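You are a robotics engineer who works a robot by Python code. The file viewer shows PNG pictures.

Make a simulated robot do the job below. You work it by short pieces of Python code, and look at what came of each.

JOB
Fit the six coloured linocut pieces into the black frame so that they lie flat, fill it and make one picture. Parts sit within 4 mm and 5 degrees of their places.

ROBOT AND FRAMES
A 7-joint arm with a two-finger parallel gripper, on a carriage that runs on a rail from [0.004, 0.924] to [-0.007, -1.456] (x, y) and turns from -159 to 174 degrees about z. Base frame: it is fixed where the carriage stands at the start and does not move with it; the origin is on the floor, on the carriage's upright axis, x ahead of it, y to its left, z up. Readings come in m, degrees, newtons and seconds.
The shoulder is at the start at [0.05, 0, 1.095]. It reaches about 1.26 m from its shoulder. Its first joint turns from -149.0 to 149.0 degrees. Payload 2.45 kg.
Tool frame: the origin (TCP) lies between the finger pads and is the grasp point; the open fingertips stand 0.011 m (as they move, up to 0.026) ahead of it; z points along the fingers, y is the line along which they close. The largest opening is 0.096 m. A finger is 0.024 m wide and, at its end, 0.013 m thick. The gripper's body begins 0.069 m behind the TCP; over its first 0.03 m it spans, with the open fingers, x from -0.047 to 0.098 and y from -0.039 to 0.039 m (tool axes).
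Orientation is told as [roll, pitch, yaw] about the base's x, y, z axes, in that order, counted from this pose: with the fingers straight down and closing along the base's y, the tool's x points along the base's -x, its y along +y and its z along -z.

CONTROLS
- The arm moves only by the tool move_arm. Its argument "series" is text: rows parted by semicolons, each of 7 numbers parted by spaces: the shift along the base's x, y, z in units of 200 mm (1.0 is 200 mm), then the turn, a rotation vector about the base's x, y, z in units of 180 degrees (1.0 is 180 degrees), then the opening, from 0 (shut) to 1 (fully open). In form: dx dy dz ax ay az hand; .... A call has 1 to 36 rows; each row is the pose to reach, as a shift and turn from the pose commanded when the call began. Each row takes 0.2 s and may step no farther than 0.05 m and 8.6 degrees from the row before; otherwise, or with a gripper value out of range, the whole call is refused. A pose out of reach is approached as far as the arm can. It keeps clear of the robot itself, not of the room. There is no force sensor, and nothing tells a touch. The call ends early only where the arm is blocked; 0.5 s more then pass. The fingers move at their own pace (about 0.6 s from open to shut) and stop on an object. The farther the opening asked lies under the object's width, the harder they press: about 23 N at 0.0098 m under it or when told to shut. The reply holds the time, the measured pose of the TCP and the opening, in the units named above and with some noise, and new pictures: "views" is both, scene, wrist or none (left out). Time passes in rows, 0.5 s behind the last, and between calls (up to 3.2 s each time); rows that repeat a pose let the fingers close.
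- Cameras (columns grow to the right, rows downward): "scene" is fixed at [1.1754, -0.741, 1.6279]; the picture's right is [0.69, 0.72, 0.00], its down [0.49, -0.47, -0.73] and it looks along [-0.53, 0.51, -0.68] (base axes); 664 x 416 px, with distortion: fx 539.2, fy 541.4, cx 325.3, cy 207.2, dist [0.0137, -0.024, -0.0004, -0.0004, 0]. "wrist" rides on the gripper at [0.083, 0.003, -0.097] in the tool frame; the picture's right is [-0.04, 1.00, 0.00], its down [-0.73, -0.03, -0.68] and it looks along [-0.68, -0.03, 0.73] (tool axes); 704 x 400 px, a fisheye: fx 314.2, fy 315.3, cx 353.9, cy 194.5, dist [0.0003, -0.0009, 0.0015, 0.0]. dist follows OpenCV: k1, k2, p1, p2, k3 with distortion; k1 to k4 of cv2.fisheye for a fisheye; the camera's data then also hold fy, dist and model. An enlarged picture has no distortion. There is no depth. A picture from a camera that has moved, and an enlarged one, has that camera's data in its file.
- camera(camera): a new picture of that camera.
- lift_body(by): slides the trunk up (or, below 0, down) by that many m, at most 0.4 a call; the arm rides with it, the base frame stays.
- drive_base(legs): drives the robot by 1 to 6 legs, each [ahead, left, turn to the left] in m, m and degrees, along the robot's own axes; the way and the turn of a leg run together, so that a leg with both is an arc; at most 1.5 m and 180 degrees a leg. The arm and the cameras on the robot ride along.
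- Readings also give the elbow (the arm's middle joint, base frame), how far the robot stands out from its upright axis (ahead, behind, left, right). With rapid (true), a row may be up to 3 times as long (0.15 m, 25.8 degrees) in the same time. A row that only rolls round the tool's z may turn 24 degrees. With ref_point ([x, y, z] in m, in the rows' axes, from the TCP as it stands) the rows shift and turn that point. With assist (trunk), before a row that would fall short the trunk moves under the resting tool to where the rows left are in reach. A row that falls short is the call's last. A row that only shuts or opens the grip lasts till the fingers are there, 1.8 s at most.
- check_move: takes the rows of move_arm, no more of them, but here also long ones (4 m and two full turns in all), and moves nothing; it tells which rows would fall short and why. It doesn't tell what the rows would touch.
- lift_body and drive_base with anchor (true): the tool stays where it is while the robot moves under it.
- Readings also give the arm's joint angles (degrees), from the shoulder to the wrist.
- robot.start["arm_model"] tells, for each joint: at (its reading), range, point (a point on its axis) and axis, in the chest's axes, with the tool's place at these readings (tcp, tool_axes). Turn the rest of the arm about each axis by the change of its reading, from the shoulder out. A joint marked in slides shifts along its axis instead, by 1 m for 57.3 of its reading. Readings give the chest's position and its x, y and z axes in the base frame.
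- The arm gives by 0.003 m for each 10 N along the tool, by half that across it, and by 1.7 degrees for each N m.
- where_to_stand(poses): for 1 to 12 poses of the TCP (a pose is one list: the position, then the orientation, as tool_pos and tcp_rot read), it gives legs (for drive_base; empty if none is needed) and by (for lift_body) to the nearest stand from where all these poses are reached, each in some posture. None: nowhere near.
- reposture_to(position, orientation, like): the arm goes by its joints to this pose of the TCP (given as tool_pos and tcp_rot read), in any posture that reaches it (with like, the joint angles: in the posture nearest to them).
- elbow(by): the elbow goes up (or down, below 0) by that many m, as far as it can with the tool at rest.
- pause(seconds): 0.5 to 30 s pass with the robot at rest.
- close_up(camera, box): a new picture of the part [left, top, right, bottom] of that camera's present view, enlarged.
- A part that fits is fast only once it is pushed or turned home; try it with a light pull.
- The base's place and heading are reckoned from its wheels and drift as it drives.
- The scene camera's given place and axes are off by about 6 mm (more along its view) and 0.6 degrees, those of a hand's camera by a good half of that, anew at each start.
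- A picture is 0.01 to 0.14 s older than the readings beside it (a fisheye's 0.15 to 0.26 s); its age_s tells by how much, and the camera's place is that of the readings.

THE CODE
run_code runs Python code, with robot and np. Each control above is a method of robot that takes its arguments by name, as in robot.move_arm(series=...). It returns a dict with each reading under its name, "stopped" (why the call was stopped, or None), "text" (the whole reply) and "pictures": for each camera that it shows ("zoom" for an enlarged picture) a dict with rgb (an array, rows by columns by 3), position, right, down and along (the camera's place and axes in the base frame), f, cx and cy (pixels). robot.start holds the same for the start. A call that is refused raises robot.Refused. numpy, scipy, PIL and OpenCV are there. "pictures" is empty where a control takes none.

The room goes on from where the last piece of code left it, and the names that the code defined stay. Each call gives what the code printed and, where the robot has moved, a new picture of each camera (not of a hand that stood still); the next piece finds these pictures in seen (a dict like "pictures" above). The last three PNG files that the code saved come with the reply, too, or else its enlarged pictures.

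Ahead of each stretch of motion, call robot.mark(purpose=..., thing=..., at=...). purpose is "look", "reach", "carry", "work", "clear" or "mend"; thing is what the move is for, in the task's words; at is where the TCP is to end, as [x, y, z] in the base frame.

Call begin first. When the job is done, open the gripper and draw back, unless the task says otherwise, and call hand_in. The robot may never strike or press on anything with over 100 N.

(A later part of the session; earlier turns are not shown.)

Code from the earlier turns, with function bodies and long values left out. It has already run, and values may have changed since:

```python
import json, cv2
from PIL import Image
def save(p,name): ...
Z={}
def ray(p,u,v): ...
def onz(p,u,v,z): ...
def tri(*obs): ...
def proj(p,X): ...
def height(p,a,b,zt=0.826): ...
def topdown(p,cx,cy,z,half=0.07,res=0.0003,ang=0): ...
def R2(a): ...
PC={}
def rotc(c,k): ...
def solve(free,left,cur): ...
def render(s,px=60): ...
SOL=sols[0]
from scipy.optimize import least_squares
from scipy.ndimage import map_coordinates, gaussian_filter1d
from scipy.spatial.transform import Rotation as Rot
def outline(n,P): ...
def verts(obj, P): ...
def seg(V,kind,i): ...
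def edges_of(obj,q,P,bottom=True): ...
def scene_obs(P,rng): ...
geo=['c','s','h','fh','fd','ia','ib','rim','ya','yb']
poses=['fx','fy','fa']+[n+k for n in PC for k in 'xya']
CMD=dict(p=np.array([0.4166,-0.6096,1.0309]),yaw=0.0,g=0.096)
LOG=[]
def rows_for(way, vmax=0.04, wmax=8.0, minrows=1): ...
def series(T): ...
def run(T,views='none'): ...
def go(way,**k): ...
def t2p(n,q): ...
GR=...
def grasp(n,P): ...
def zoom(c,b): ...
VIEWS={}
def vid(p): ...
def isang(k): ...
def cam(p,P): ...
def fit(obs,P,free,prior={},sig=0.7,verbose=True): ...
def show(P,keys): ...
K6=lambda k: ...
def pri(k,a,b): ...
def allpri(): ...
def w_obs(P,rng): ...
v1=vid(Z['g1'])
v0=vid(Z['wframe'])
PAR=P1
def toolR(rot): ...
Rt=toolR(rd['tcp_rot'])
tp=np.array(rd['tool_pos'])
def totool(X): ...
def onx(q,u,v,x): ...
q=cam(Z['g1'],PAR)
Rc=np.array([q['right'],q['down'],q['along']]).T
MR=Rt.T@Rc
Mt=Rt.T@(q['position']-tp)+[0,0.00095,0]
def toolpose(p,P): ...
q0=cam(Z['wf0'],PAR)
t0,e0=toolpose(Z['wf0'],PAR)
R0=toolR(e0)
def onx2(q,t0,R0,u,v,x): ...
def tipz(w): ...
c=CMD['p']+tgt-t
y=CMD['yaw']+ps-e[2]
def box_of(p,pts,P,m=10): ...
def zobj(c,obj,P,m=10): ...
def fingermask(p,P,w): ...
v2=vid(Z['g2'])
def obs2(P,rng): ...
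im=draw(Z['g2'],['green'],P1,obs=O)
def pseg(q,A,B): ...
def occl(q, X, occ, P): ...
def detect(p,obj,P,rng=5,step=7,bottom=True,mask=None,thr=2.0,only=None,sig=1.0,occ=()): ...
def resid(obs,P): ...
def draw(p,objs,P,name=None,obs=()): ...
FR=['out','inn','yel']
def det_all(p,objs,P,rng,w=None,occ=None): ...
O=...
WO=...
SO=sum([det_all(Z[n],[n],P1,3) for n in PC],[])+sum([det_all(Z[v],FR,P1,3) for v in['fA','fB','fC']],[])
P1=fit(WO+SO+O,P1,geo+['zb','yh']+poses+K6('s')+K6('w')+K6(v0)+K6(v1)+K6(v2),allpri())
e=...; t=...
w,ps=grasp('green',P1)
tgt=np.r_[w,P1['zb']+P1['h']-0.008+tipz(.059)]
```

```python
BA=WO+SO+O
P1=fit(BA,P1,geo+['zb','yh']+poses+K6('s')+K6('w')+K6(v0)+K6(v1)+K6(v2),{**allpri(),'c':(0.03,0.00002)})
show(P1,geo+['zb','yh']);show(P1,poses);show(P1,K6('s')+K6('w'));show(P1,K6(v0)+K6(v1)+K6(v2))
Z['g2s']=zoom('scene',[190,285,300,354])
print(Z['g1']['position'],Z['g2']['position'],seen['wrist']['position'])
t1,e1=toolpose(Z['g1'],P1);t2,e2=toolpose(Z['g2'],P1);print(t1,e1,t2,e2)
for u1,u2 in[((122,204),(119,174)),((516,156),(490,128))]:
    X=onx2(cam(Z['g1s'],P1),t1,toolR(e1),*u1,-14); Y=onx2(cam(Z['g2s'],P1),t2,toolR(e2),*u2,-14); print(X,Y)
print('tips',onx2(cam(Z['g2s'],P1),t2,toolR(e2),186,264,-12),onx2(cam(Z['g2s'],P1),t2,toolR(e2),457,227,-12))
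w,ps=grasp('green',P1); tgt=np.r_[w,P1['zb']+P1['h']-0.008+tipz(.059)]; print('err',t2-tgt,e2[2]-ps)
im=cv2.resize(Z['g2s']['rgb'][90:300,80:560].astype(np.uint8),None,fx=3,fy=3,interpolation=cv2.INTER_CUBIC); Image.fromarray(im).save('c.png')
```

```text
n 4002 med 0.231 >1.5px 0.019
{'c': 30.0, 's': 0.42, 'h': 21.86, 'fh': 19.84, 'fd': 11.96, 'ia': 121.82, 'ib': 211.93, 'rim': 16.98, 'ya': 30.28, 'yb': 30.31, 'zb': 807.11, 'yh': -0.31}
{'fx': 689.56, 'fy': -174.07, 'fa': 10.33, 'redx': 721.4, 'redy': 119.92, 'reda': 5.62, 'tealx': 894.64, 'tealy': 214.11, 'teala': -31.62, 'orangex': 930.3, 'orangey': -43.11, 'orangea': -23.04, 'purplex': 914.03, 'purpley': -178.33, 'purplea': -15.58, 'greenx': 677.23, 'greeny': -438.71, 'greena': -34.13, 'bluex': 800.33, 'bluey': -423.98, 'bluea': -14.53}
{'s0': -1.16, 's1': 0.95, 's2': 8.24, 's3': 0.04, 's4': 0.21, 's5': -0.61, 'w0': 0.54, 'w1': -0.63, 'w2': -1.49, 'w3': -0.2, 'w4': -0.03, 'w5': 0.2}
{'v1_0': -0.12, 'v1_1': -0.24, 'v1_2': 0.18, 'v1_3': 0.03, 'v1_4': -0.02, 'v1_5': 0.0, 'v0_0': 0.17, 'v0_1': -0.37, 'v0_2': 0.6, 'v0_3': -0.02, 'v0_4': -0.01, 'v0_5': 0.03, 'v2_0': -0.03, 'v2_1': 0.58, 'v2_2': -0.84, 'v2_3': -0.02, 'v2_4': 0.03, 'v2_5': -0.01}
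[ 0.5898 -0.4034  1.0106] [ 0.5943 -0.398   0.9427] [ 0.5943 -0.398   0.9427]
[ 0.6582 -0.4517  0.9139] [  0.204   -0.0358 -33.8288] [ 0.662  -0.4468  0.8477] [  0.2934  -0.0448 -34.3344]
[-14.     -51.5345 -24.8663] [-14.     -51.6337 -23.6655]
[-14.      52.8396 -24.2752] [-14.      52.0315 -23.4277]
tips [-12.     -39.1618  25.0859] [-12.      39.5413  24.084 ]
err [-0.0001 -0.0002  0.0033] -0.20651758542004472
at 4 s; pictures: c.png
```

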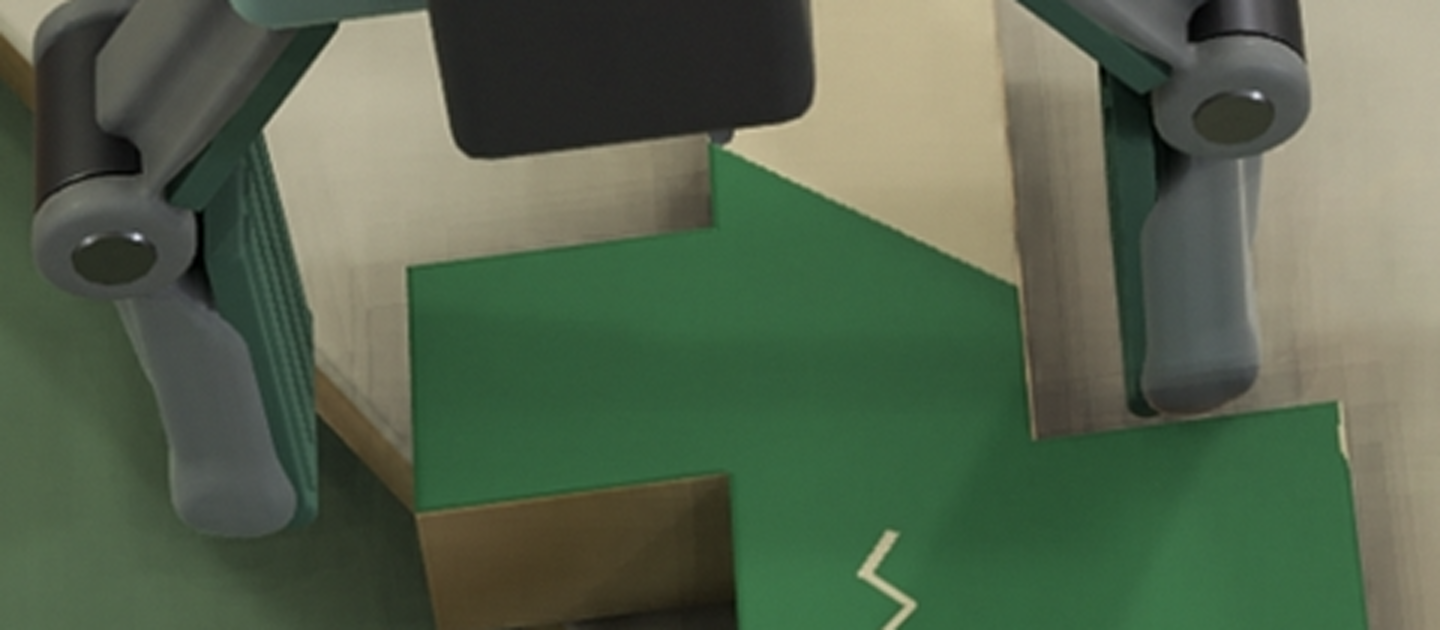

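```python
PAR=P1
p=CMD['p']+[0,0,-0.0013]; y=CMD['yaw']+0.1
r=run([[*p,y,0.066],[*p,y,0.052]]+[[*p,y,0.052]])
```

```text
cmd [ 0.6603 -0.4482  0.8448] -34.07 | read [0.6607, -0.4465, 0.8458] [0.2, -0.1, -33.8] w 0.0595 stop None rows 3 j [36.2, 87.5, 8.5, 8.5, 0.1, -87.5, -2.4]
at 5 s; pictures: scene, wrist
```

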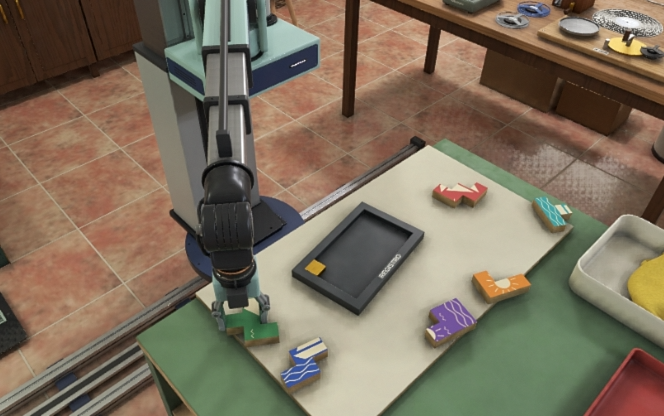

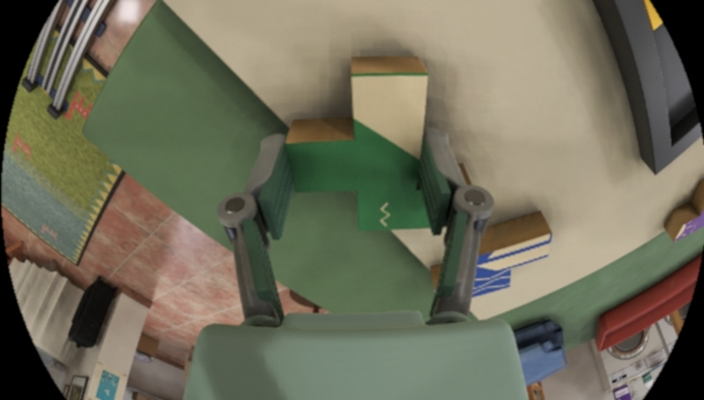

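```python
Z['g3']=zobj('wrist','green',PAR,m=25); Z['g3f']=zoom('wrist',[585,0,700,175]); Z['g3s']=zoom('scene',[190,285,300,354])
Z['g3L']=zoom('wrist',[250,100,340,190]); Z['g3R']=zoom('wrist',[380,100,470,190])
Image.fromarray(np.hstack([Z['g3L']['rgb'],Z['g3R']['rgb']])).save('a.png'); draw(Z['g3'],['green'],PAR,'b.png')
im=cv2.resize(Z['g3s']['rgb'][90:330,80:560].astype(np.uint8),None,fx=3,fy=3,interpolation=cv2.INTER_CUBIC); Image.fromarray(im).save('c.png')
```

```text
at 5 s; pictures: a.png, b.png, c.png
```

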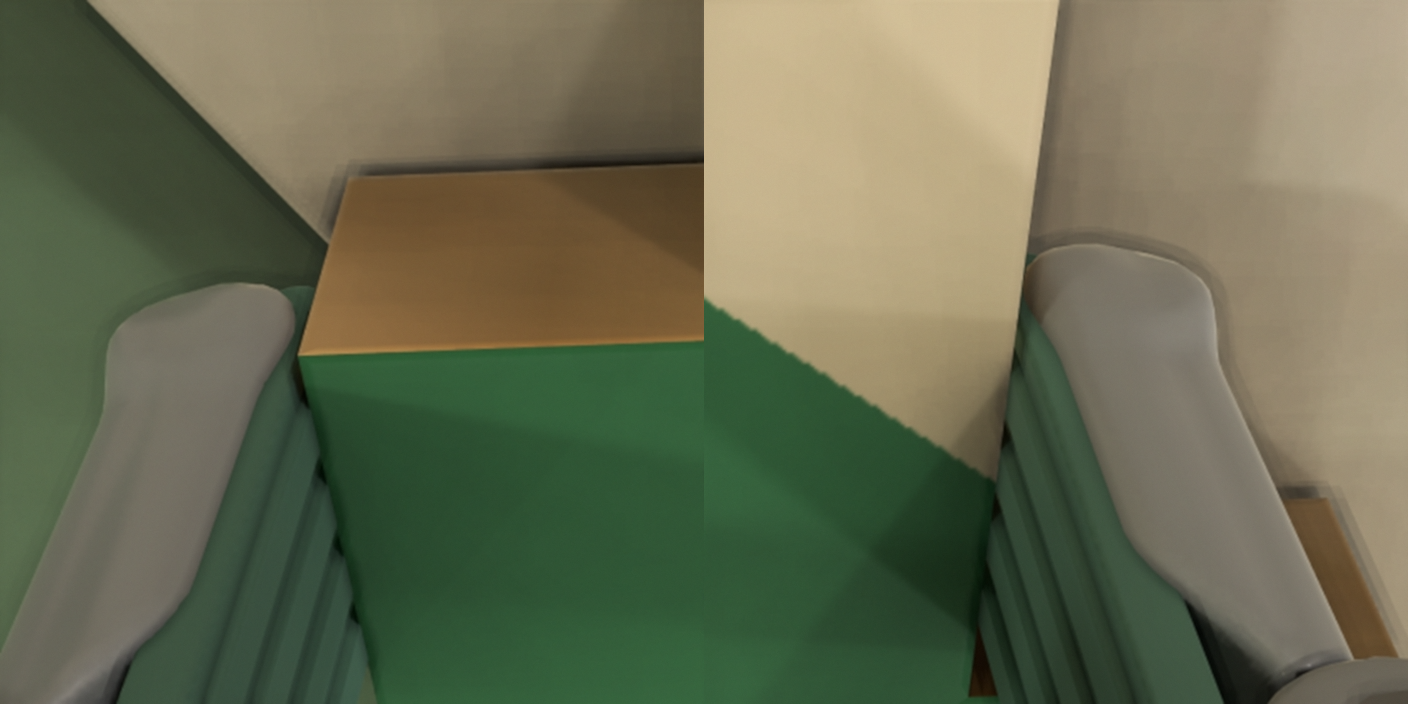

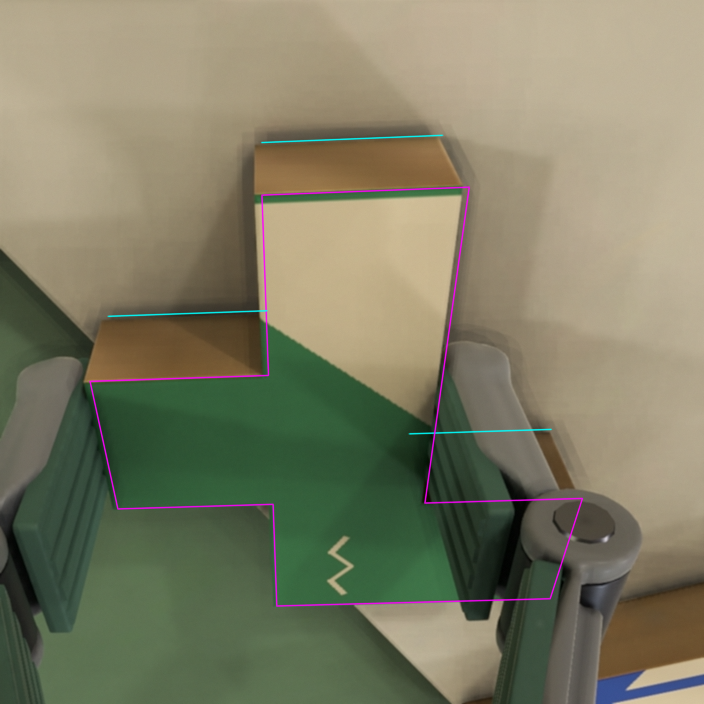

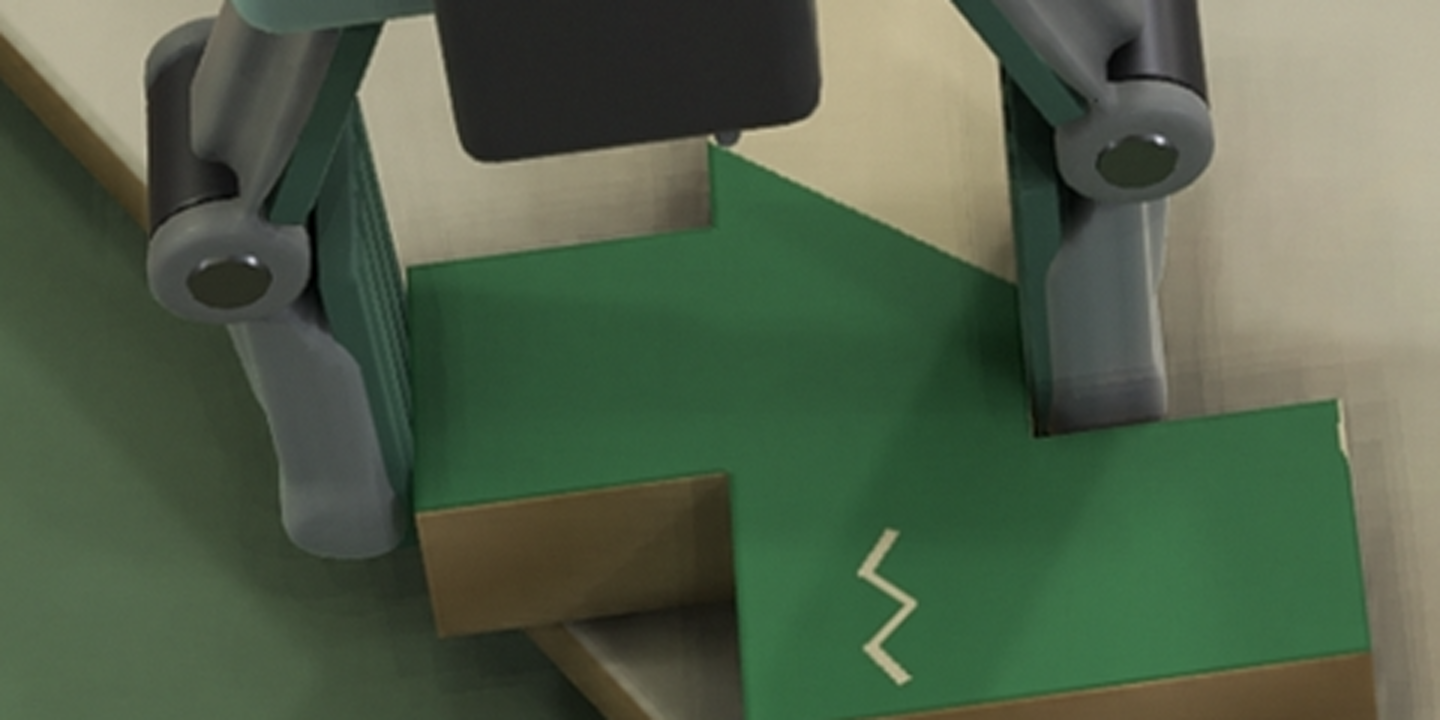

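```python
v3=vid(Z['g3']); P1=dict(PAR)
for rng in(9,4,4):
    O=det_all(Z['g3'],['green'],P1,rng,.059)+det_all(Z['g3f'],FR,P1,rng)+det_all(Z['g3L'],['green'],P1,rng*2,.059)+det_all(Z['g3s'],['green'],P1,3,.059 if 0 else None)
    P1=fit(O,P1,K6(v3)+['greenx','greeny','greena'],pri(v3,.002,.3),sig=1 if rng<5 else 3)
show(P1,K6(v3)+['greenx','greeny','greena'])
t3,e3=toolpose(Z['g3'],P1); print(t3,e3); R3=toolR(e3)
T,B=verts('green',P1); print(((T-t3)@R3*1000).round(1))
qL=cam(Z['g3L'],P1); qS=cam(Z['g3s'],P1); top=T[0,2]
tt=lambda X:(R3.T@(X-t3)*1000).round(2)
for u in[(300,356),(304,388),(311,408),(321,460),(326,485),(336,548),(354,618),(367,662)]: print(u,tt(onz(qL,*u,top)))
for x in(9,10,11,12): print('wrist near tip',x,onx2(qL,t3,R3,303,286,x).round(1),'gray',onx2(qL,t3,R3,250,283,x).round(1))
for x in(-14,-13,-12,-11,-10): print('scene far tip',x,onx2(qS,t3,R3,80+355/3,90+558/3,x).round(1))
Image.fromarray(cv2.resize(Z['g3L']['rgb'][250:704,200:450].astype(np.uint8),None,fx=2.5,fy=2.5,interpolation=cv2.INTER_CUBIC)).save('a.png')
```

```text
n 730 med 0.46 >1.5px 0.134
n 753 med 0.26 >1.5px 0.081
n 757 med 0.253 >1.5px 0.082
{'v3_0': 0.78, 'v3_1': 0.08, 'v3_2': 0.37, 'v3_3': 0.1, 'v3_4': 0.0, 'v3_5': 0.11, 'greenx': 677.18, 'greeny': -438.7, 'greena': -33.97}
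[ 0.6616 -0.4463  0.8451] [  0.2627  -0.1213 -33.8523]
[[ 12.  -29.7  16. ]
 [-17.2 -29.7  16.1]
 [-17.2   0.3  16.2]
 [-47.2   0.2  16.3]
 [-47.4  59.4  16.5]
 [-18.2  59.5  16.5]
 [-18.1  29.5  16.3]
 [ 41.9  29.6  16.2]
 [ 41.9   0.4  16.1]
 [ 11.9   0.3  16.1]]
(300, 356) [ 11.95 -29.54  15.99]
(304, 388) [  9.72 -29.74  15.99]
(311, 408) [  8.28 -29.6   16.  ]
(321, 460) [  4.46 -29.72  16.01]
(326, 485) [  2.57 -29.76  16.01]
(336, 548) [ -2.34 -30.05  16.02]
(354, 618) [ -8.1  -29.94  16.03]
(367, 662) [-11.89 -29.76  16.04]
wrist near tip 9 [  9.  -32.   28.6] gray [  9.  -35.5  29.2]
wrist near tip 10 [ 10.  -31.5  27. ] gray [ 10.  -35.   27.6]
wrist near tip 11 [ 11.  -31.1  25.3] gray [ 11.  -34.5  25.9]
wrist near tip 12 [ 12.  -30.6  23.7] gray [ 12.  -34.   24.2]
scene far tip -14 [-14.  -36.5  26.7]
scene far tip -13 [-13.  -36.6  28.1]
scene far tip -12 [-12.  -36.8  29.5]
scene far tip -11 [-11.  -36.9  30.9]
scene far tip -10 [-10.  -37.1  32.3]
at 5 s; pictures: a.png
```

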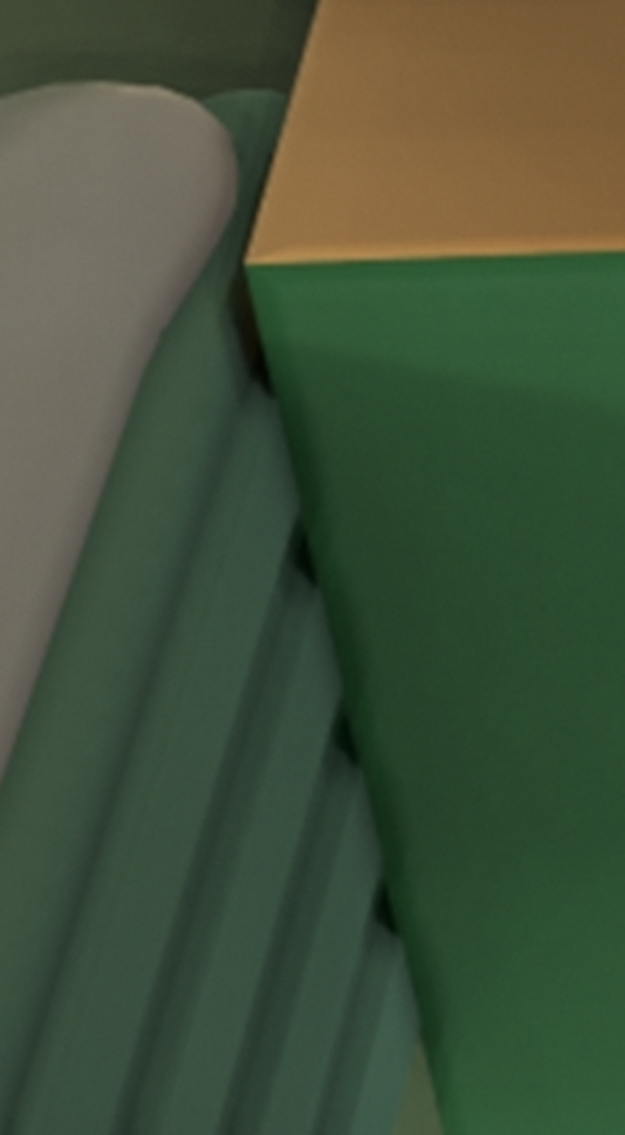

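```python
Mt=Mt+np.array([0.0018,0,-0.0037]); print(Mt)
def allpri():
    d={**pri('s',.006,.6),**pri('w',.003,.35)}; d['s2']=(0,.01)
    d.update(w0=(0.00005,.0003),w1=(-0.0004,.0003),w2=(-0.005,.0003),c=(0.03,0.00002))
    for v in VIEWS.values(): d.update(pri(v,.0006,.1))
    return d
PAR=fit(BA+O,P1,geo+['zb','yh']+poses+K6('s')+K6('w')+K6(v0)+K6(v1)+K6(v2)+K6(v3),allpri()); BA=BA+O
show(PAR,geo+['zb','yh']);show(PAR,poses);show(PAR,K6('s')+K6('w'));show(PAR,K6(v0)+K6(v1)+K6(v2)+K6(v3))
_verts0=verts
def verts(obj,P):
    T,B=_verts0(obj,P)
    if obj in PC and (P.get(obj+'r3',0) or P.get(obj+'r4',0)):
        c=np.array([P[obj+'x'],P[obj+'y'],T[0,2]]); Rm=Rot.from_rotvec(np.radians([P.get(obj+'r3',0),P.get(obj+'r4',0),0])).as_matrix()
        T=(T-c)@Rm.T+c; B=(B-c)@Rm.T+c
    return T,B
def slot(n,P,da=0,db=0):
    k,sh,_=SOL[n]; q=(R2(90*k)@PC[n]['m']+sh-[2,3.5])*P['c']+[da,db]
    return np.array([P['fx'],P['fy']])+R2(P['fa'])@q, P['fa']+90*k
def wrap(a): return (a+180)%360-180
def dev(n,P):
    w,a=slot(n,P); d=R2(-P['fa'])@(np.array([P[n+'x'],P[n+'y']])-w)
    return np.array([d[0]*1000,d[1]*1000,wrap(P[n+'a']-a),(P[n+'z']-(P['fh']-P['fd']))*1000])
def plan_place(n,P,t,da,db,dz,turn=None):
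    # command that brings piece n (now held, TCP at t) to its slot + (da,db), dz above the frame floor
    w,a=slot(n,P,da,db); dy=wrap(a-P[n+'a'])
    if turn is not None: dy=turn+wrap(dy-turn)
    txy=w+R2(dy)@(t[:2]-[P[n+'x'],P[n+'y']]); tz=t[2]+(P['fh']-P['fd']+dz-P[n+'z'])
    return CMD['p']+np.r_[txy,tz]-t, CMD['yaw']+dy
def shift_held(n,P,c0,y0,t):
    # predicted piece pose after the command went from (c0,y0) to CMD
    Q=dict(P); dy=CMD['yaw']-y0; t2=t+CMD['p']-c0
    w=t2[:2]+R2(dy)@(np.array([P[n+'x'],P[n+'y']])-t[:2]); Q[n+'x'],Q[n+'y']=w; Q[n+'a']+=dy; Q[n+'z']+=t2[2]-t[2]; return Q
for k in('g1','g2','g3'): print(toolpose(Z[k],PAR))
t,e=toolpose(Z['g3'],PAR); print('t-cmd',t-CMD['p'])
c,y=plan_place('green',PAR,t,0.002,0.002,0.017); print(c,y)
c0=CMD['p'].copy(); y0=CMD['yaw']; g=CMD['g']
robot.mark(purpose='carry',thing='green linocut piece',at=(c-[0,0,0.015]).round(4).tolist())
d=c-c0
r=go([(*(c0+[0,0,0.025]),y0,g),(*(c0[:2]+0.12*d[:2]),c0[2]+0.05,y0+0.12*(y-y0),g),(*(c0[:2]+0.88*d[:2]),c0[2]+0.05,y,g),(*c[:2],c[2]+0.008,y,g),(*c,y,g)],vmax=0.03,wmax=7)
PAR=shift_held('green',PAR,c0,y0,t)
```

```text
[ 0.0867  0.0032 -0.1004]
n 4759 med 0.248 >1.5px 0.03
{'c': 30.01, 's': 0.42, 'h': 21.73, 'fh': 19.83, 'fd': 11.92, 'ia': 121.81, 'ib': 211.97, 'rim': 16.99, 'ya': 30.31, 'yb': 30.34, 'zb': 809.98, 'yh': -0.35}
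{'fx': 686.83, 'fy': -173.35, 'fa': 10.41, 'redx': 718.09, 'redy': 120.92, 'reda': 5.73, 'tealx': 891.18, 'tealy': 215.37, 'teala': -31.54, 'orangex': 927.3, 'orangey': -41.94, 'orangea': -22.94, 'purplex': 911.26, 'purpley': -177.22, 'purplea': -15.49, 'greenx': 674.93, 'greeny': -437.96, 'greena': -34.0, 'bluex': 798.0, 'bluey': -423.05, 'bluea': -14.44}
{'s0': -1.52, 's1': -2.07, 's2': 8.25, 's3': 0.07, 's4': 0.15, 's5': -0.67, 'w0': 0.03, 'w1': -0.37, 'w2': -4.97, 'w3': -0.18, 'w4': 0.05, 'w5': 0.17}
{'v1_0': 0.19, 'v1_1': 0.16, 'v1_2': 0.15, 'v1_3': 0.03, 'v1_4': -0.02, 'v1_5': -0.05, 'v0_0': -0.25, 'v0_1': -0.41, 'v0_2': 0.56, 'v0_3': -0.03, 'v0_4': -0.01, 'v0_5': 0.0, 'v2_0': -0.47, 'v2_1': 0.55, 'v2_2': -0.89, 'v2_3': -0.03, 'v2_4': 0.03, 'v2_5': -0.04, 'v3_0': 0.46, 'v3_1': -0.15, 'v3_2': 0.3, 'v3_3': 0.02, 'v3_4': -0.0, 'v3_5': 0.1}
(array([ 0.6574, -0.452 ,  0.913 ]), array([  0.2164,  -0.0254, -33.7419]))
(array([ 0.6612, -0.4471,  0.8468]), array([  0.3123,  -0.03  , -34.2469]))
(array([ 0.6609, -0.4465,  0.8441]), array([  0.2832,  -0.1874, -33.7774]))
t-cmd [ 0.0006  0.0018 -0.0007]
[ 0.6691 -0.2363  0.8697] -79.6531669385368
cmd [ 0.6691 -0.2363  0.8697] -79.65 | read [0.6702, -0.2344, 0.87] [-0.2, -0.1, -79.7] w 0.0518 stop None rows 11 j [20.7, 89.3, 5.8, 5.8, -0.2, -89.3, 59.1]
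at 7 s; pictures: scene, wrist
```

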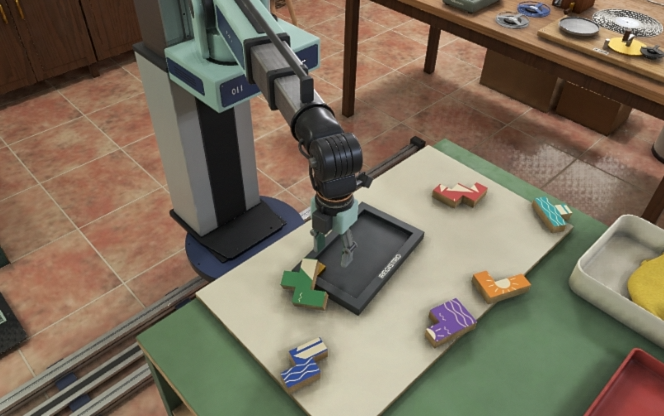

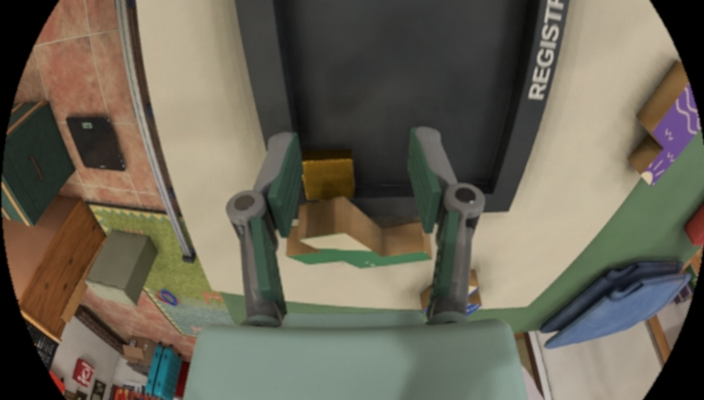

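```python
Z['m1']=zoom('scene',[262,245,372,314]); Z['m2']=zoom('wrist',[270,140,450,285]); Z['m3']=zoom('scene',[283,195,433,320]); Z['m4']=zoom('wrist',[225,0,580,230])
save(Z['m1'],'a.png'); Image.fromarray(np.hstack([draw(Z['m2'],FR,PAR),draw(Z['m4'],FR,PAR)])).save('b.png'); draw(Z['m3'],FR,PAR,'c.png')
print(LOG[-1][1]['text'])
```

```text
t: 7.4
tool_pos: [0.6702, -0.2344, 0.87]
tcp_rot: [-0.2, -0.1, -79.7]
gripper_width: 0.0518
joint angles: [20.7, 89.3, 5.8, 5.8, -0.2, -89.3, 59.1]
elbow: [0.5777, -0.2002, 1.086]
joints allow a turn about the tool's z of: [110.0, -230.0]
trunk travel left (down, up): [-0.6, 0.11]
robot x, y, heading: [0.0015, 0.0048, 0.1]
stands out: [0.718, 0.267, 1.135, 1.666]
chest position: [-0.0021, 0.0007, 1.0943]
chest axes: [[1.0, 0.0, 0.0], [0.0, 1.0, 0.0], [0.0, 0.0, 1.0]]
at 7 s; pictures: a.png, b.png, c.png
```

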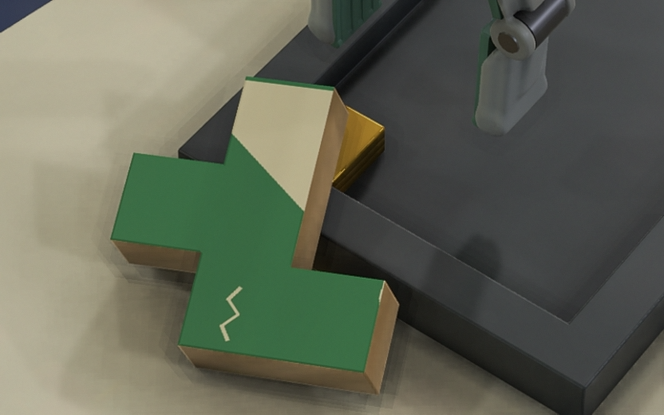

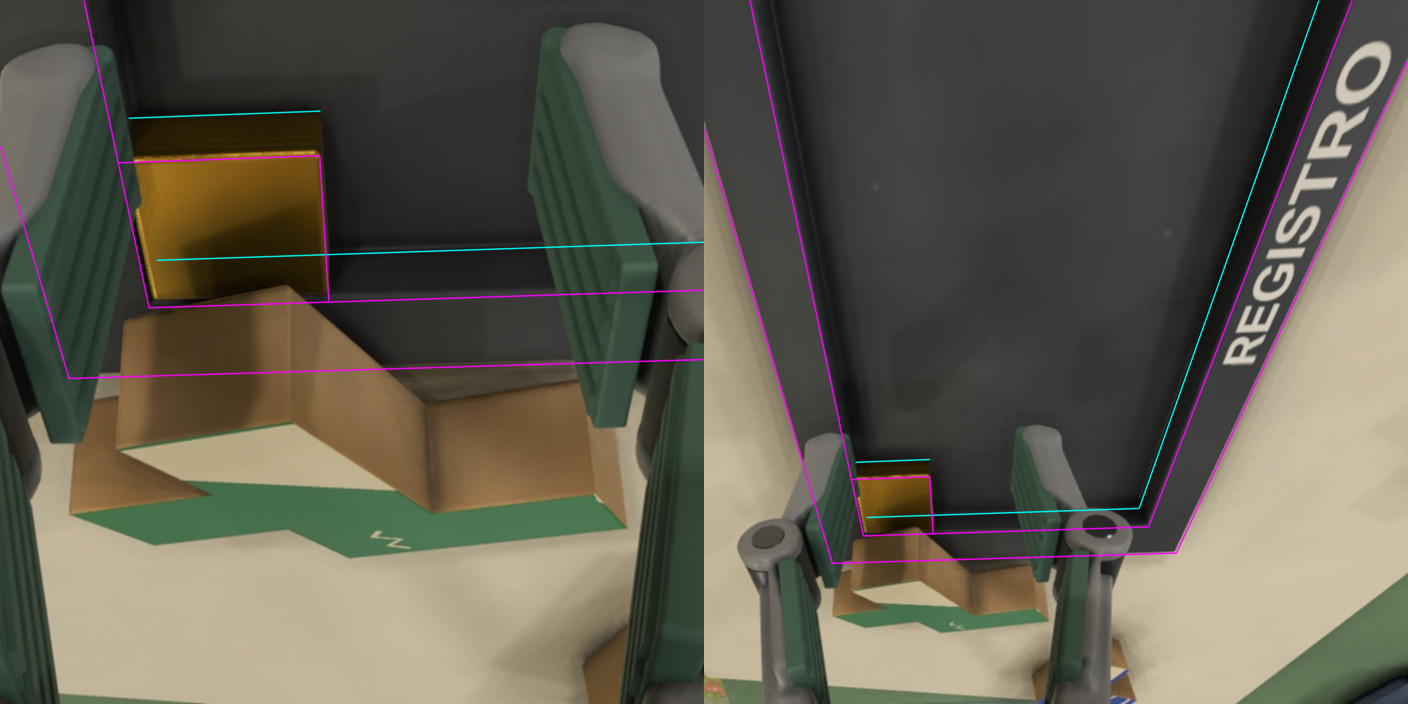

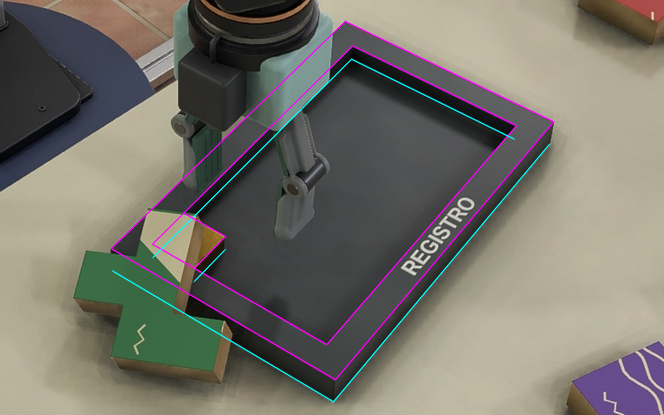

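```python
print([(l[1]['t'],l[1]['gripper_width']) for l in LOG])
v4=vid(Z['m2']); P1=dict(PAR)
for rng in(6,4):
    O=det_all(Z['m4'],FR,P1,rng,.052); P1=fit(O,P1,K6(v4),pri(v4,.002,.3))
show(P1,K6(v4))
us=np.array([(134,153),(111,238),(201,252),(178,345),(364,372),(384,280),(292,266),(335,88),(246,77),(224,163)])
uw=np.array([(70,514),(153,545),(289,530),(350,558),(627,526),(595,494),(430,512),(295,422),(116,449),(211,494)])
KP=lambda n:[n+k for k in('x','y','z','a','r3','r4')]
def f(x):
    Q=dict(P1);Q.update(zip(KP('green'),x)); T=verts('green',Q)[0]
    return np.r_[(proj(cam(Z['m1'],Q),T)-us).ravel(),(proj(cam(Z['m2'],Q),T)-uw).ravel()]
s_=least_squares(f,[0.67,-0.32,0.015,-62,15,5],x_scale=[.001,.001,.001,1,1,1]); print(s_.x,abs(s_.fun).max())
P1.update(zip(KP('green'),s_.x))
for rng in(4,3):
    O2=det_all(Z['m1'],['green'],P1,rng)+det_all(Z['m2'],['green'],P1,rng,.052); P1=fit(O2,P1,KP('green'))
show(P1,KP('green')); T,B=verts('green',P1)
fr=lambda X,P=PAR:np.c_[(np.atleast_2d(X)[:,:2]-[P['fx'],P['fy']])@R2(P['fa']),np.atleast_2d(X)[:,2]-P['zb']]*1000
print(fr(B).round(1))
print(toolpose(Z['m2'],P1),CMD)
Image.fromarray(np.hstack([np.pad(draw(Z['m1'],['green'],P1,obs=O2),((0,289),(0,0),(0,0))),draw(Z['m2'],['green'],P1,obs=O2)])).save('a.png')
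```

```text
[(2.6, 0.0782), (3.9, 0.0782), (4.7, 0.0595), (7.4, 0.0518)]
n 388 med 0.281 >1.5px 0.044
n 391 med 0.255 >1.5px 0.049
{'v4_0': -1.93, 'v4_1': 1.17, 'v4_2': 0.42, 'v4_3': 0.05, 'v4_4': 0.6, 'v4_5': 0.12}
[  0.6835  -0.3218   0.0133 -57.8724  21.58     3.7252] 3.282209404824812
n 223 med 0.235 >1.5px 0.018
n 223 med 0.246 >1.5px 0.018
{'greenx': 683.29, 'greeny': -321.78, 'greenz': 13.4, 'greena': -57.93, 'greenr3': 22.0, 'greenr4': 3.69}
[[ -79.2 -134.6   15.7]
 [ -68.4 -159.6    5.5]
 [ -40.5 -149.4    9.9]
 [ -29.4 -175.3   -0.6]
 [  25.5 -155.1    8. ]
 [  14.7 -130.    18.2]
 [ -13.1 -140.2   13.8]
 [ -35.4  -88.6   34.9]
 [ -62.5  -98.5   30.6]
 [ -51.3 -124.4   20.1]]
(array([ 0.6693, -0.2363,  0.8697]), array([  0.3874,  -0.2824, -79.4508])) {'p': array([ 0.6691, -0.2363,  0.8697]), 'yaw': np.float64(-79.6531669385368), 'g': np.float64(0.052)}
at 7 s; pictures: a.png
```

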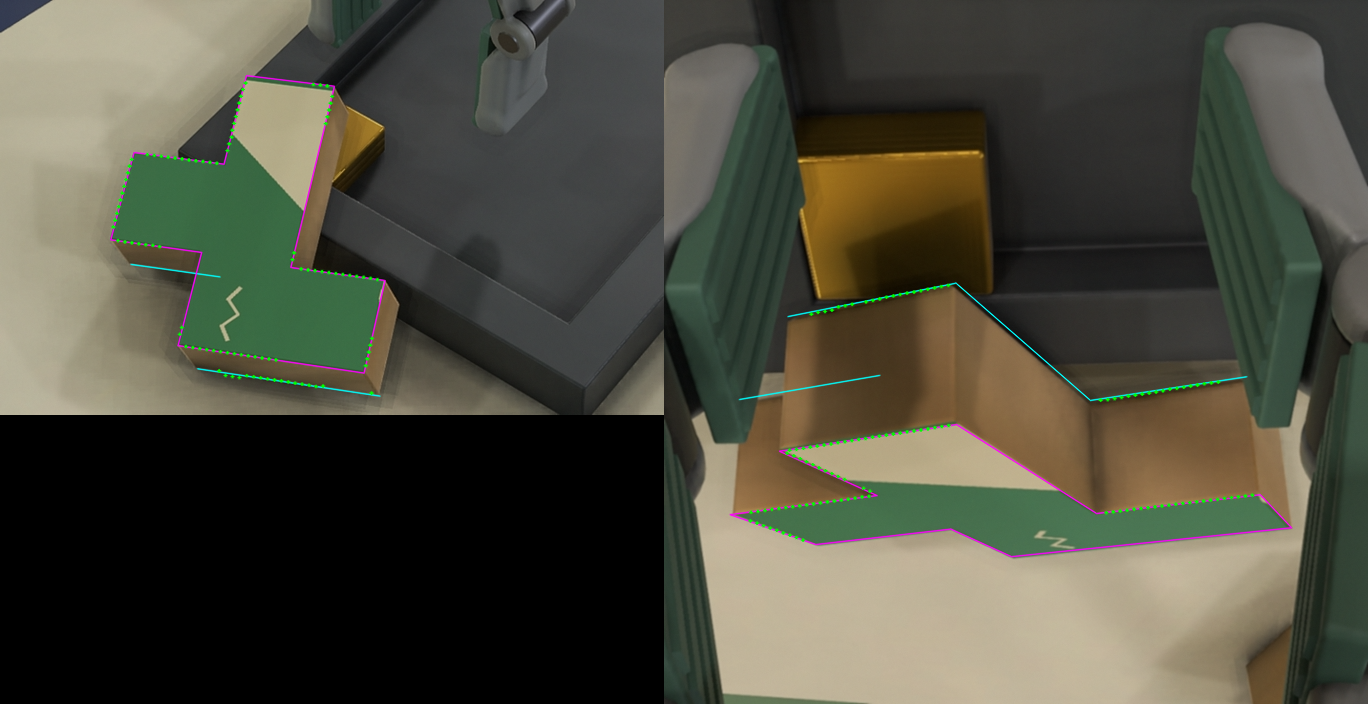

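```python
PAR=P1
CMD['R']=Rot.from_euler('z',CMD['yaw'],degrees=True)
RZ=lambda a:Rot.from_euler('z',a,degrees=True)
def path(way,vmax=0.035,wmax=7.5,minrows=1,hold=0):
    # way: list of (pos,Rotation,opening m)
    W_=[(CMD['p'],CMD['R'],CMD['g'])]+[(np.array(p,float),R_,g) for p,R_,g in way]
    dr=[(b[1]*a[1].inv()).as_rotvec() for a,b in zip(W_,W_[1:])]
    cost=np.array([max(np.linalg.norm(b[0]-a[0])/vmax,np.degrees(np.linalg.norm(d))/wmax,1e-3) for a,b,d in zip(W_,W_[1:],dr)])
    S=np.r_[0,np.cumsum(cost)]; n=max(minrows,int(np.ceil(S[-1]+(1.2 if S[-1]>1.5 else 0))))
    wt=np.ones(n)
    if n>=3: wt[0]=0.5; wt[-1]=0.35
    T=[]
    for s_ in np.cumsum(wt)/wt.sum()*S[-1]:
        i=min(np.searchsorted(S,s_,side='left')-1,len(cost)-1); i=max(i,0); u=min(1,(s_-S[i])/cost[i]); a,b=W_[i],W_[i+1]
        T.append((a[0]+u*(b[0]-a[0]),Rot.from_rotvec(u*dr[i])*a[1],a[2]+u*(b[2]-a[2])))
    return T+[T[-1]]*hold
def series(T): return '; '.join(' '.join('%.5f'%v for v in [*((p-CMD['p'])/0.2),*((R_*CMD['R'].inv()).as_rotvec()/np.pi),np.clip(g/0.096,0,1)]) for p,R_,g in T)
def run(T,views='none'):
    r=robot.move_arm(series=series(T),views=views)
    CMD.update(p=np.array(T[-1][0],float),R=T[-1][1],g=T[-1][2]); CMD['yaw']=CMD['R'].as_euler('xyz',degrees=True)[2]
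    LOG.append((dict(CMD),{k:v for k,v in r.items() if k!='pictures'}))
    print('t',r['t'],'cmd',CMD['p'],CMD['R'].as_euler('xyz',degrees=True).round(2),'| read',r['tool_pos'],r['tcp_rot'],'w',r['gripper_width'],'stop',r['stopped'],'rows',len(T),'j',r['joint angles'])
    return r
def go(way,**k): return run(path(way,**k))
def ppose(n,P): # centre of the top face, rotation
    return np.array([P[n+'x'],P[n+'y'],P['zb']+P[n+'z']+P['h']]),Rot.from_rotvec(np.radians([P.get(n+'r3',0),P.get(n+'r4',0),0]))*RZ(P[n+'a'])
def set_ppose(n,P,c,R_):
    Q=dict(P); nz=R_.apply([0,0,1]); ax=np.cross([0,0,1],nz); an=np.arcsin(np.linalg.norm(ax)); rv=ax/max(np.linalg.norm(ax),1e-12)*an
    Q[n+'x'],Q[n+'y'],Q[n+'z']=c[0],c[1],c[2]-P['zb']-P['h']; Q[n+'r3'],Q[n+'r4']=np.degrees(rv[:2])
    Q[n+'a']=np.degrees((Rot.from_rotvec(rv).inv()*R_).as_rotvec()[2]); return Q
def tpose(p,P):
    t,e=toolpose(p,P); return t,Rot.from_euler('xyz',e,degrees=True)
def gpose(n,P,depth):
    q,ps,wd=GR[n]; c,R_=ppose(n,P); l=np.r_[(t2p(n,q)-PC[n]['m'])*P['c'],tipz(wd*0.03-0.0008)-depth]
    return c+R_.apply(l),R_*RZ(-90*SOL[n][0]+ps)
GR['green']=((1.0,1.51),-90,2)
gp,gR=gpose('green',PAR,0.012); nz=gR.apply([0,0,1]); print(gp,gR.as_euler('xyz',degrees=True),nz)
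c0=CMD['p'].copy()
T=path([(c0+[0,-0.005,0.03],CMD['R'],0.06),((c0+gp)/2*[1,1,0]+[0,-0.01,0.912],Rot.from_rotvec(0.6*(gR*CMD['R'].inv()).as_rotvec())*CMD['R'],0.078),(gp+0.045*nz,gR,0.078),(gp+0.028*nz,gR,0.078)],vmax=0.03)
print(robot.check_move(series=series(T))['text'])
robot.mark(purpose='mend',thing='green linocut piece',at=gp.round(4).tolist())
r=run(T)
```

```text
[ 0.6679 -0.3287  0.8557] [  8.9451  20.5217 -56.3073] [ 0.0627 -0.3744  0.9251]
every row is in reach
t 9.5 cmd [ 0.6697 -0.3392  0.8816] [  8.95  20.52 -56.31] | read [0.6702, -0.3387, 0.8805] [8.7, 20.6, -56.4] w 0.0781 stop None rows 8 j [33.5, 89.0, 8.6, 8.6, 16.5, -104.1, 26.4]
at 9 s; pictures: scene, wrist
```

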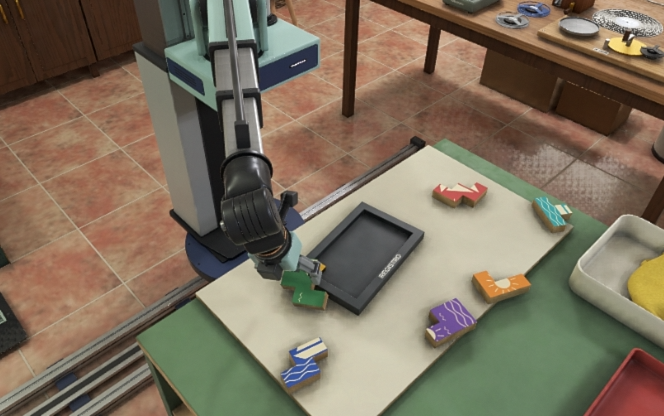

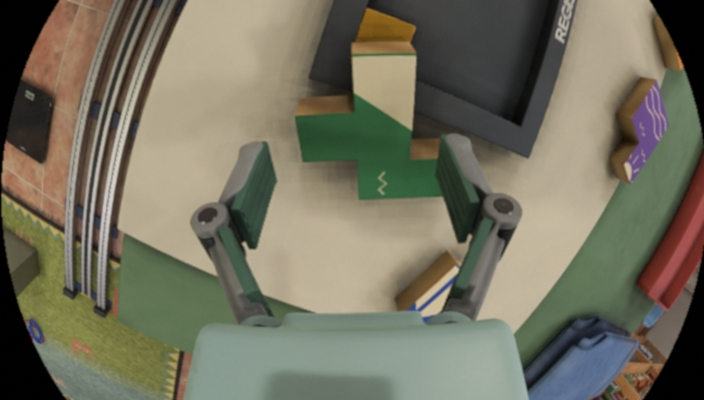

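```python
def measure(n,P,w,wboxes=(),others=(),sview=None,free=None,rngs=(10,5,3),extra=(),name='a.png',tiltprior=None):
    # wrist zoom of piece n plus further wrist boxes; fits the view pose and the piece's pose
    V=[zobj('wrist',n,P,m=14)]+[zoom('wrist',b) for b in wboxes]; v=vid(V[0]); objs=[n]+FR+list(others); Q=dict(P)
    S_=[zoom('scene',b) for b in (sview or [])]
    free=KP(n) if free is None else free
    pr=pri(v,.0015,.3)
    if tiltprior: pr.update({n+'r3':(0,tiltprior),n+'r4':(0,tiltprior)})
    for rng in rngs:
        O=sum([det_all(p,objs,Q,max(3,int(round(rng*min(1,p['f']/1000)))),w) for p in V],[])
        for p in S_:
            t,e=toolpose(V[0],Q); m=fingermask2(p,Q,w,t,toolR(e))
            for k in objs: O+=detect(p,k,Q,rng=max(3,rng//2),mask=m,thr=1.0 if k in FR else 2.0,occ=[x for x in objs if x!='inn'])
        Q=fit(O,Q,K6(v)+free+list(extra),pr,sig=0.7 if rng<5 else 2,verbose=rng==rngs[-1])
    show(Q,K6(v)+free+list(extra))
    ims=[draw(p,objs,Q,obs=O) for p in V+S_]; ims=[np.pad(i,((0,704-i.shape[0]),(0,704-i.shape[1]),(0,0))) for i in ims]
    if len(ims)%2: ims.append(ims[0]*0)
    Image.fromarray(np.vstack([np.hstack(ims[i:i+2]) for i in range(0,len(ims),2)])).save(name)
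    return Q,V[0],O
def fingermask2(p,P,w,t,R_):
    q=cam(p,P); m=np.zeros(p['rgb'].shape[:2],np.uint8); tz=tipz(w); bx=[]
    for sg in(-1,1):
        bx.append([(x,sg*y,z) for x in(-.0125,.0125) for y in(w/2-.0005,w/2+.014) for z in(tz+.0005,tz-.046)])
        bx.append([(x,sg*y,z) for x in(-.014,.014) for y in(w/2+.002,w/2+.024) for z in(tz-.035,tz-.057)])
        bx.append([(x,sg*y,z) for x in(-.014,.014) for y,z in[(w/2+.002,tz-.05),(w/2+.022,tz-.05),(.014,-.07),(.036,-.07)]])
    bx.append([(x,y,z) for x in(-.047,.047) for y in(-.039,.039) for z in(-.069,-.25)])
    bx.append([(x,y,z) for x in(.047,.1) for y in(-.025,.025) for z in(-.09,-.13)])
    for b in bx:
        uv=proj(q,t+np.array(b)@R_.T); cv2.fillConvexPoly(m,cv2.convexHull(np.clip(uv,-5e3,5e3).astype(np.int32)),1)
    return cv2.dilate(m,np.ones((7,7),np.uint8))
P1,pv,O=measure('green',PAR,.078,wboxes=[[400,0,600,170]],sview=[[262,245,372,314]])
t,R_=tpose(pv,P1); gp,gR=gpose('green',P1,0.012)
print('to go',R_.inv().apply(gp-t)*1000,np.degrees((gR*R_.inv()).as_rotvec()),'t-cmd',t-CMD['p'])
```

```text
n 967 med 0.263 >1.5px 0.05
{'v5_0': -1.72, 'v5_1': -3.39, 'v5_2': 0.95, 'v5_3': -0.68, 'v5_4': 0.19, 'v5_5': 0.24, 'greenx': 683.05, 'greeny': -321.48, 'greenz': 12.67, 'greena': -58.05, 'greenr3': 21.16, 'greenr4': 2.94}
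to go [  0.5098   0.0761 -25.9803] [-0.3556 -0.0838  0.107 ] t-cmd [-0.0012  0.0018 -0.0024]
at 9 s; pictures: a.png
```

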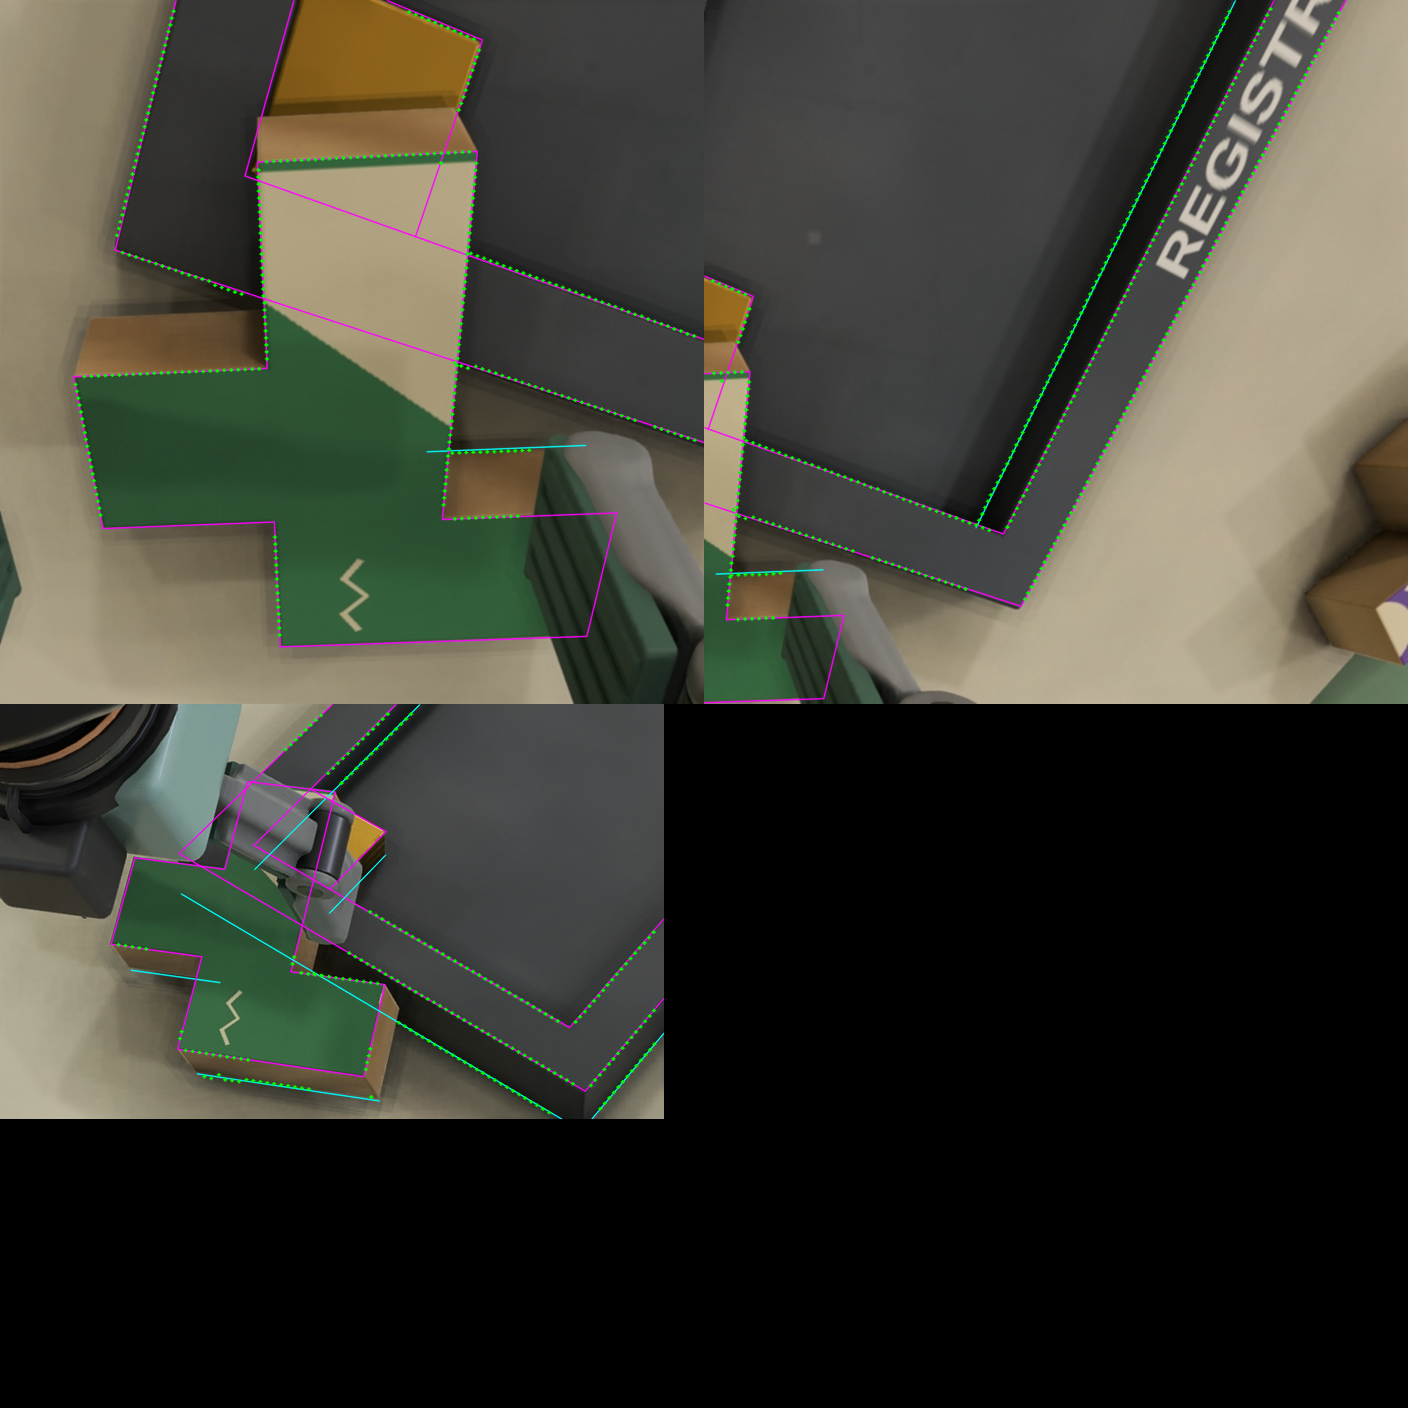

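```python
print(pv['position'],pv['along'],pv['age_s'])
def refresh():
    global seen
    seen=dict(wrist=robot.camera(camera='wrist')['pictures']['wrist'],scene=robot.camera(camera='scene')['pictures']['scene'])
r=robot.pause(seconds=0.5); print(r['t'],r['tool_pos'],r['tcp_rot']); refresh()
P2,pv2,O=measure('green',PAR,.078,wboxes=[[400,0,600,170]],sview=[[262,245,372,314]])
print(pv2['position'],pv2['along'],pv2['age_s'])
t,R_=tpose(pv2,P2); gp,gR=gpose('green',P2,0.012)
print('to go',R_.inv().apply(gp-t)*1000,np.degrees((gR*R_.inv()).as_rotvec()),'t-cmd',t-CMD['p'],R_.as_euler('xyz',degrees=True))
import os; os.remove('a.png')
```

```text
[ 0.6355 -0.3079  1.0002] [ 0.2806 -0.2683 -0.9215] 0.205
10.0 [0.6702, -0.3387, 0.8804] [8.7, 20.6, -56.6]
n 785 med 0.25 >1.5px 0.048
{'v6_0': -2.99, 'v6_1': 0.41, 'v6_2': 1.66, 'v6_3': 0.33, 'v6_4': 0.61, 'v6_5': 0.26, 'greenx': 683.53, 'greeny': -322.13, 'greenz': 13.91, 'greena': -57.79, 'greenr3': 21.95, 'greenr4': 3.23}
[ 0.6356 -0.3077  1.0001] [ 0.2802 -0.2697 -0.9212] 0.181
to go [ -0.0249   0.4185 -24.9594] [-0.5408 -0.0208  0.1439] t-cmd [-0.0006  0.0003 -0.0026] [  9.6644  20.6672 -56.1583]
at 10 s; pictures: scene, wrist, 061_zoom.png, 062_zoom.png, 063_zoom.png
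```

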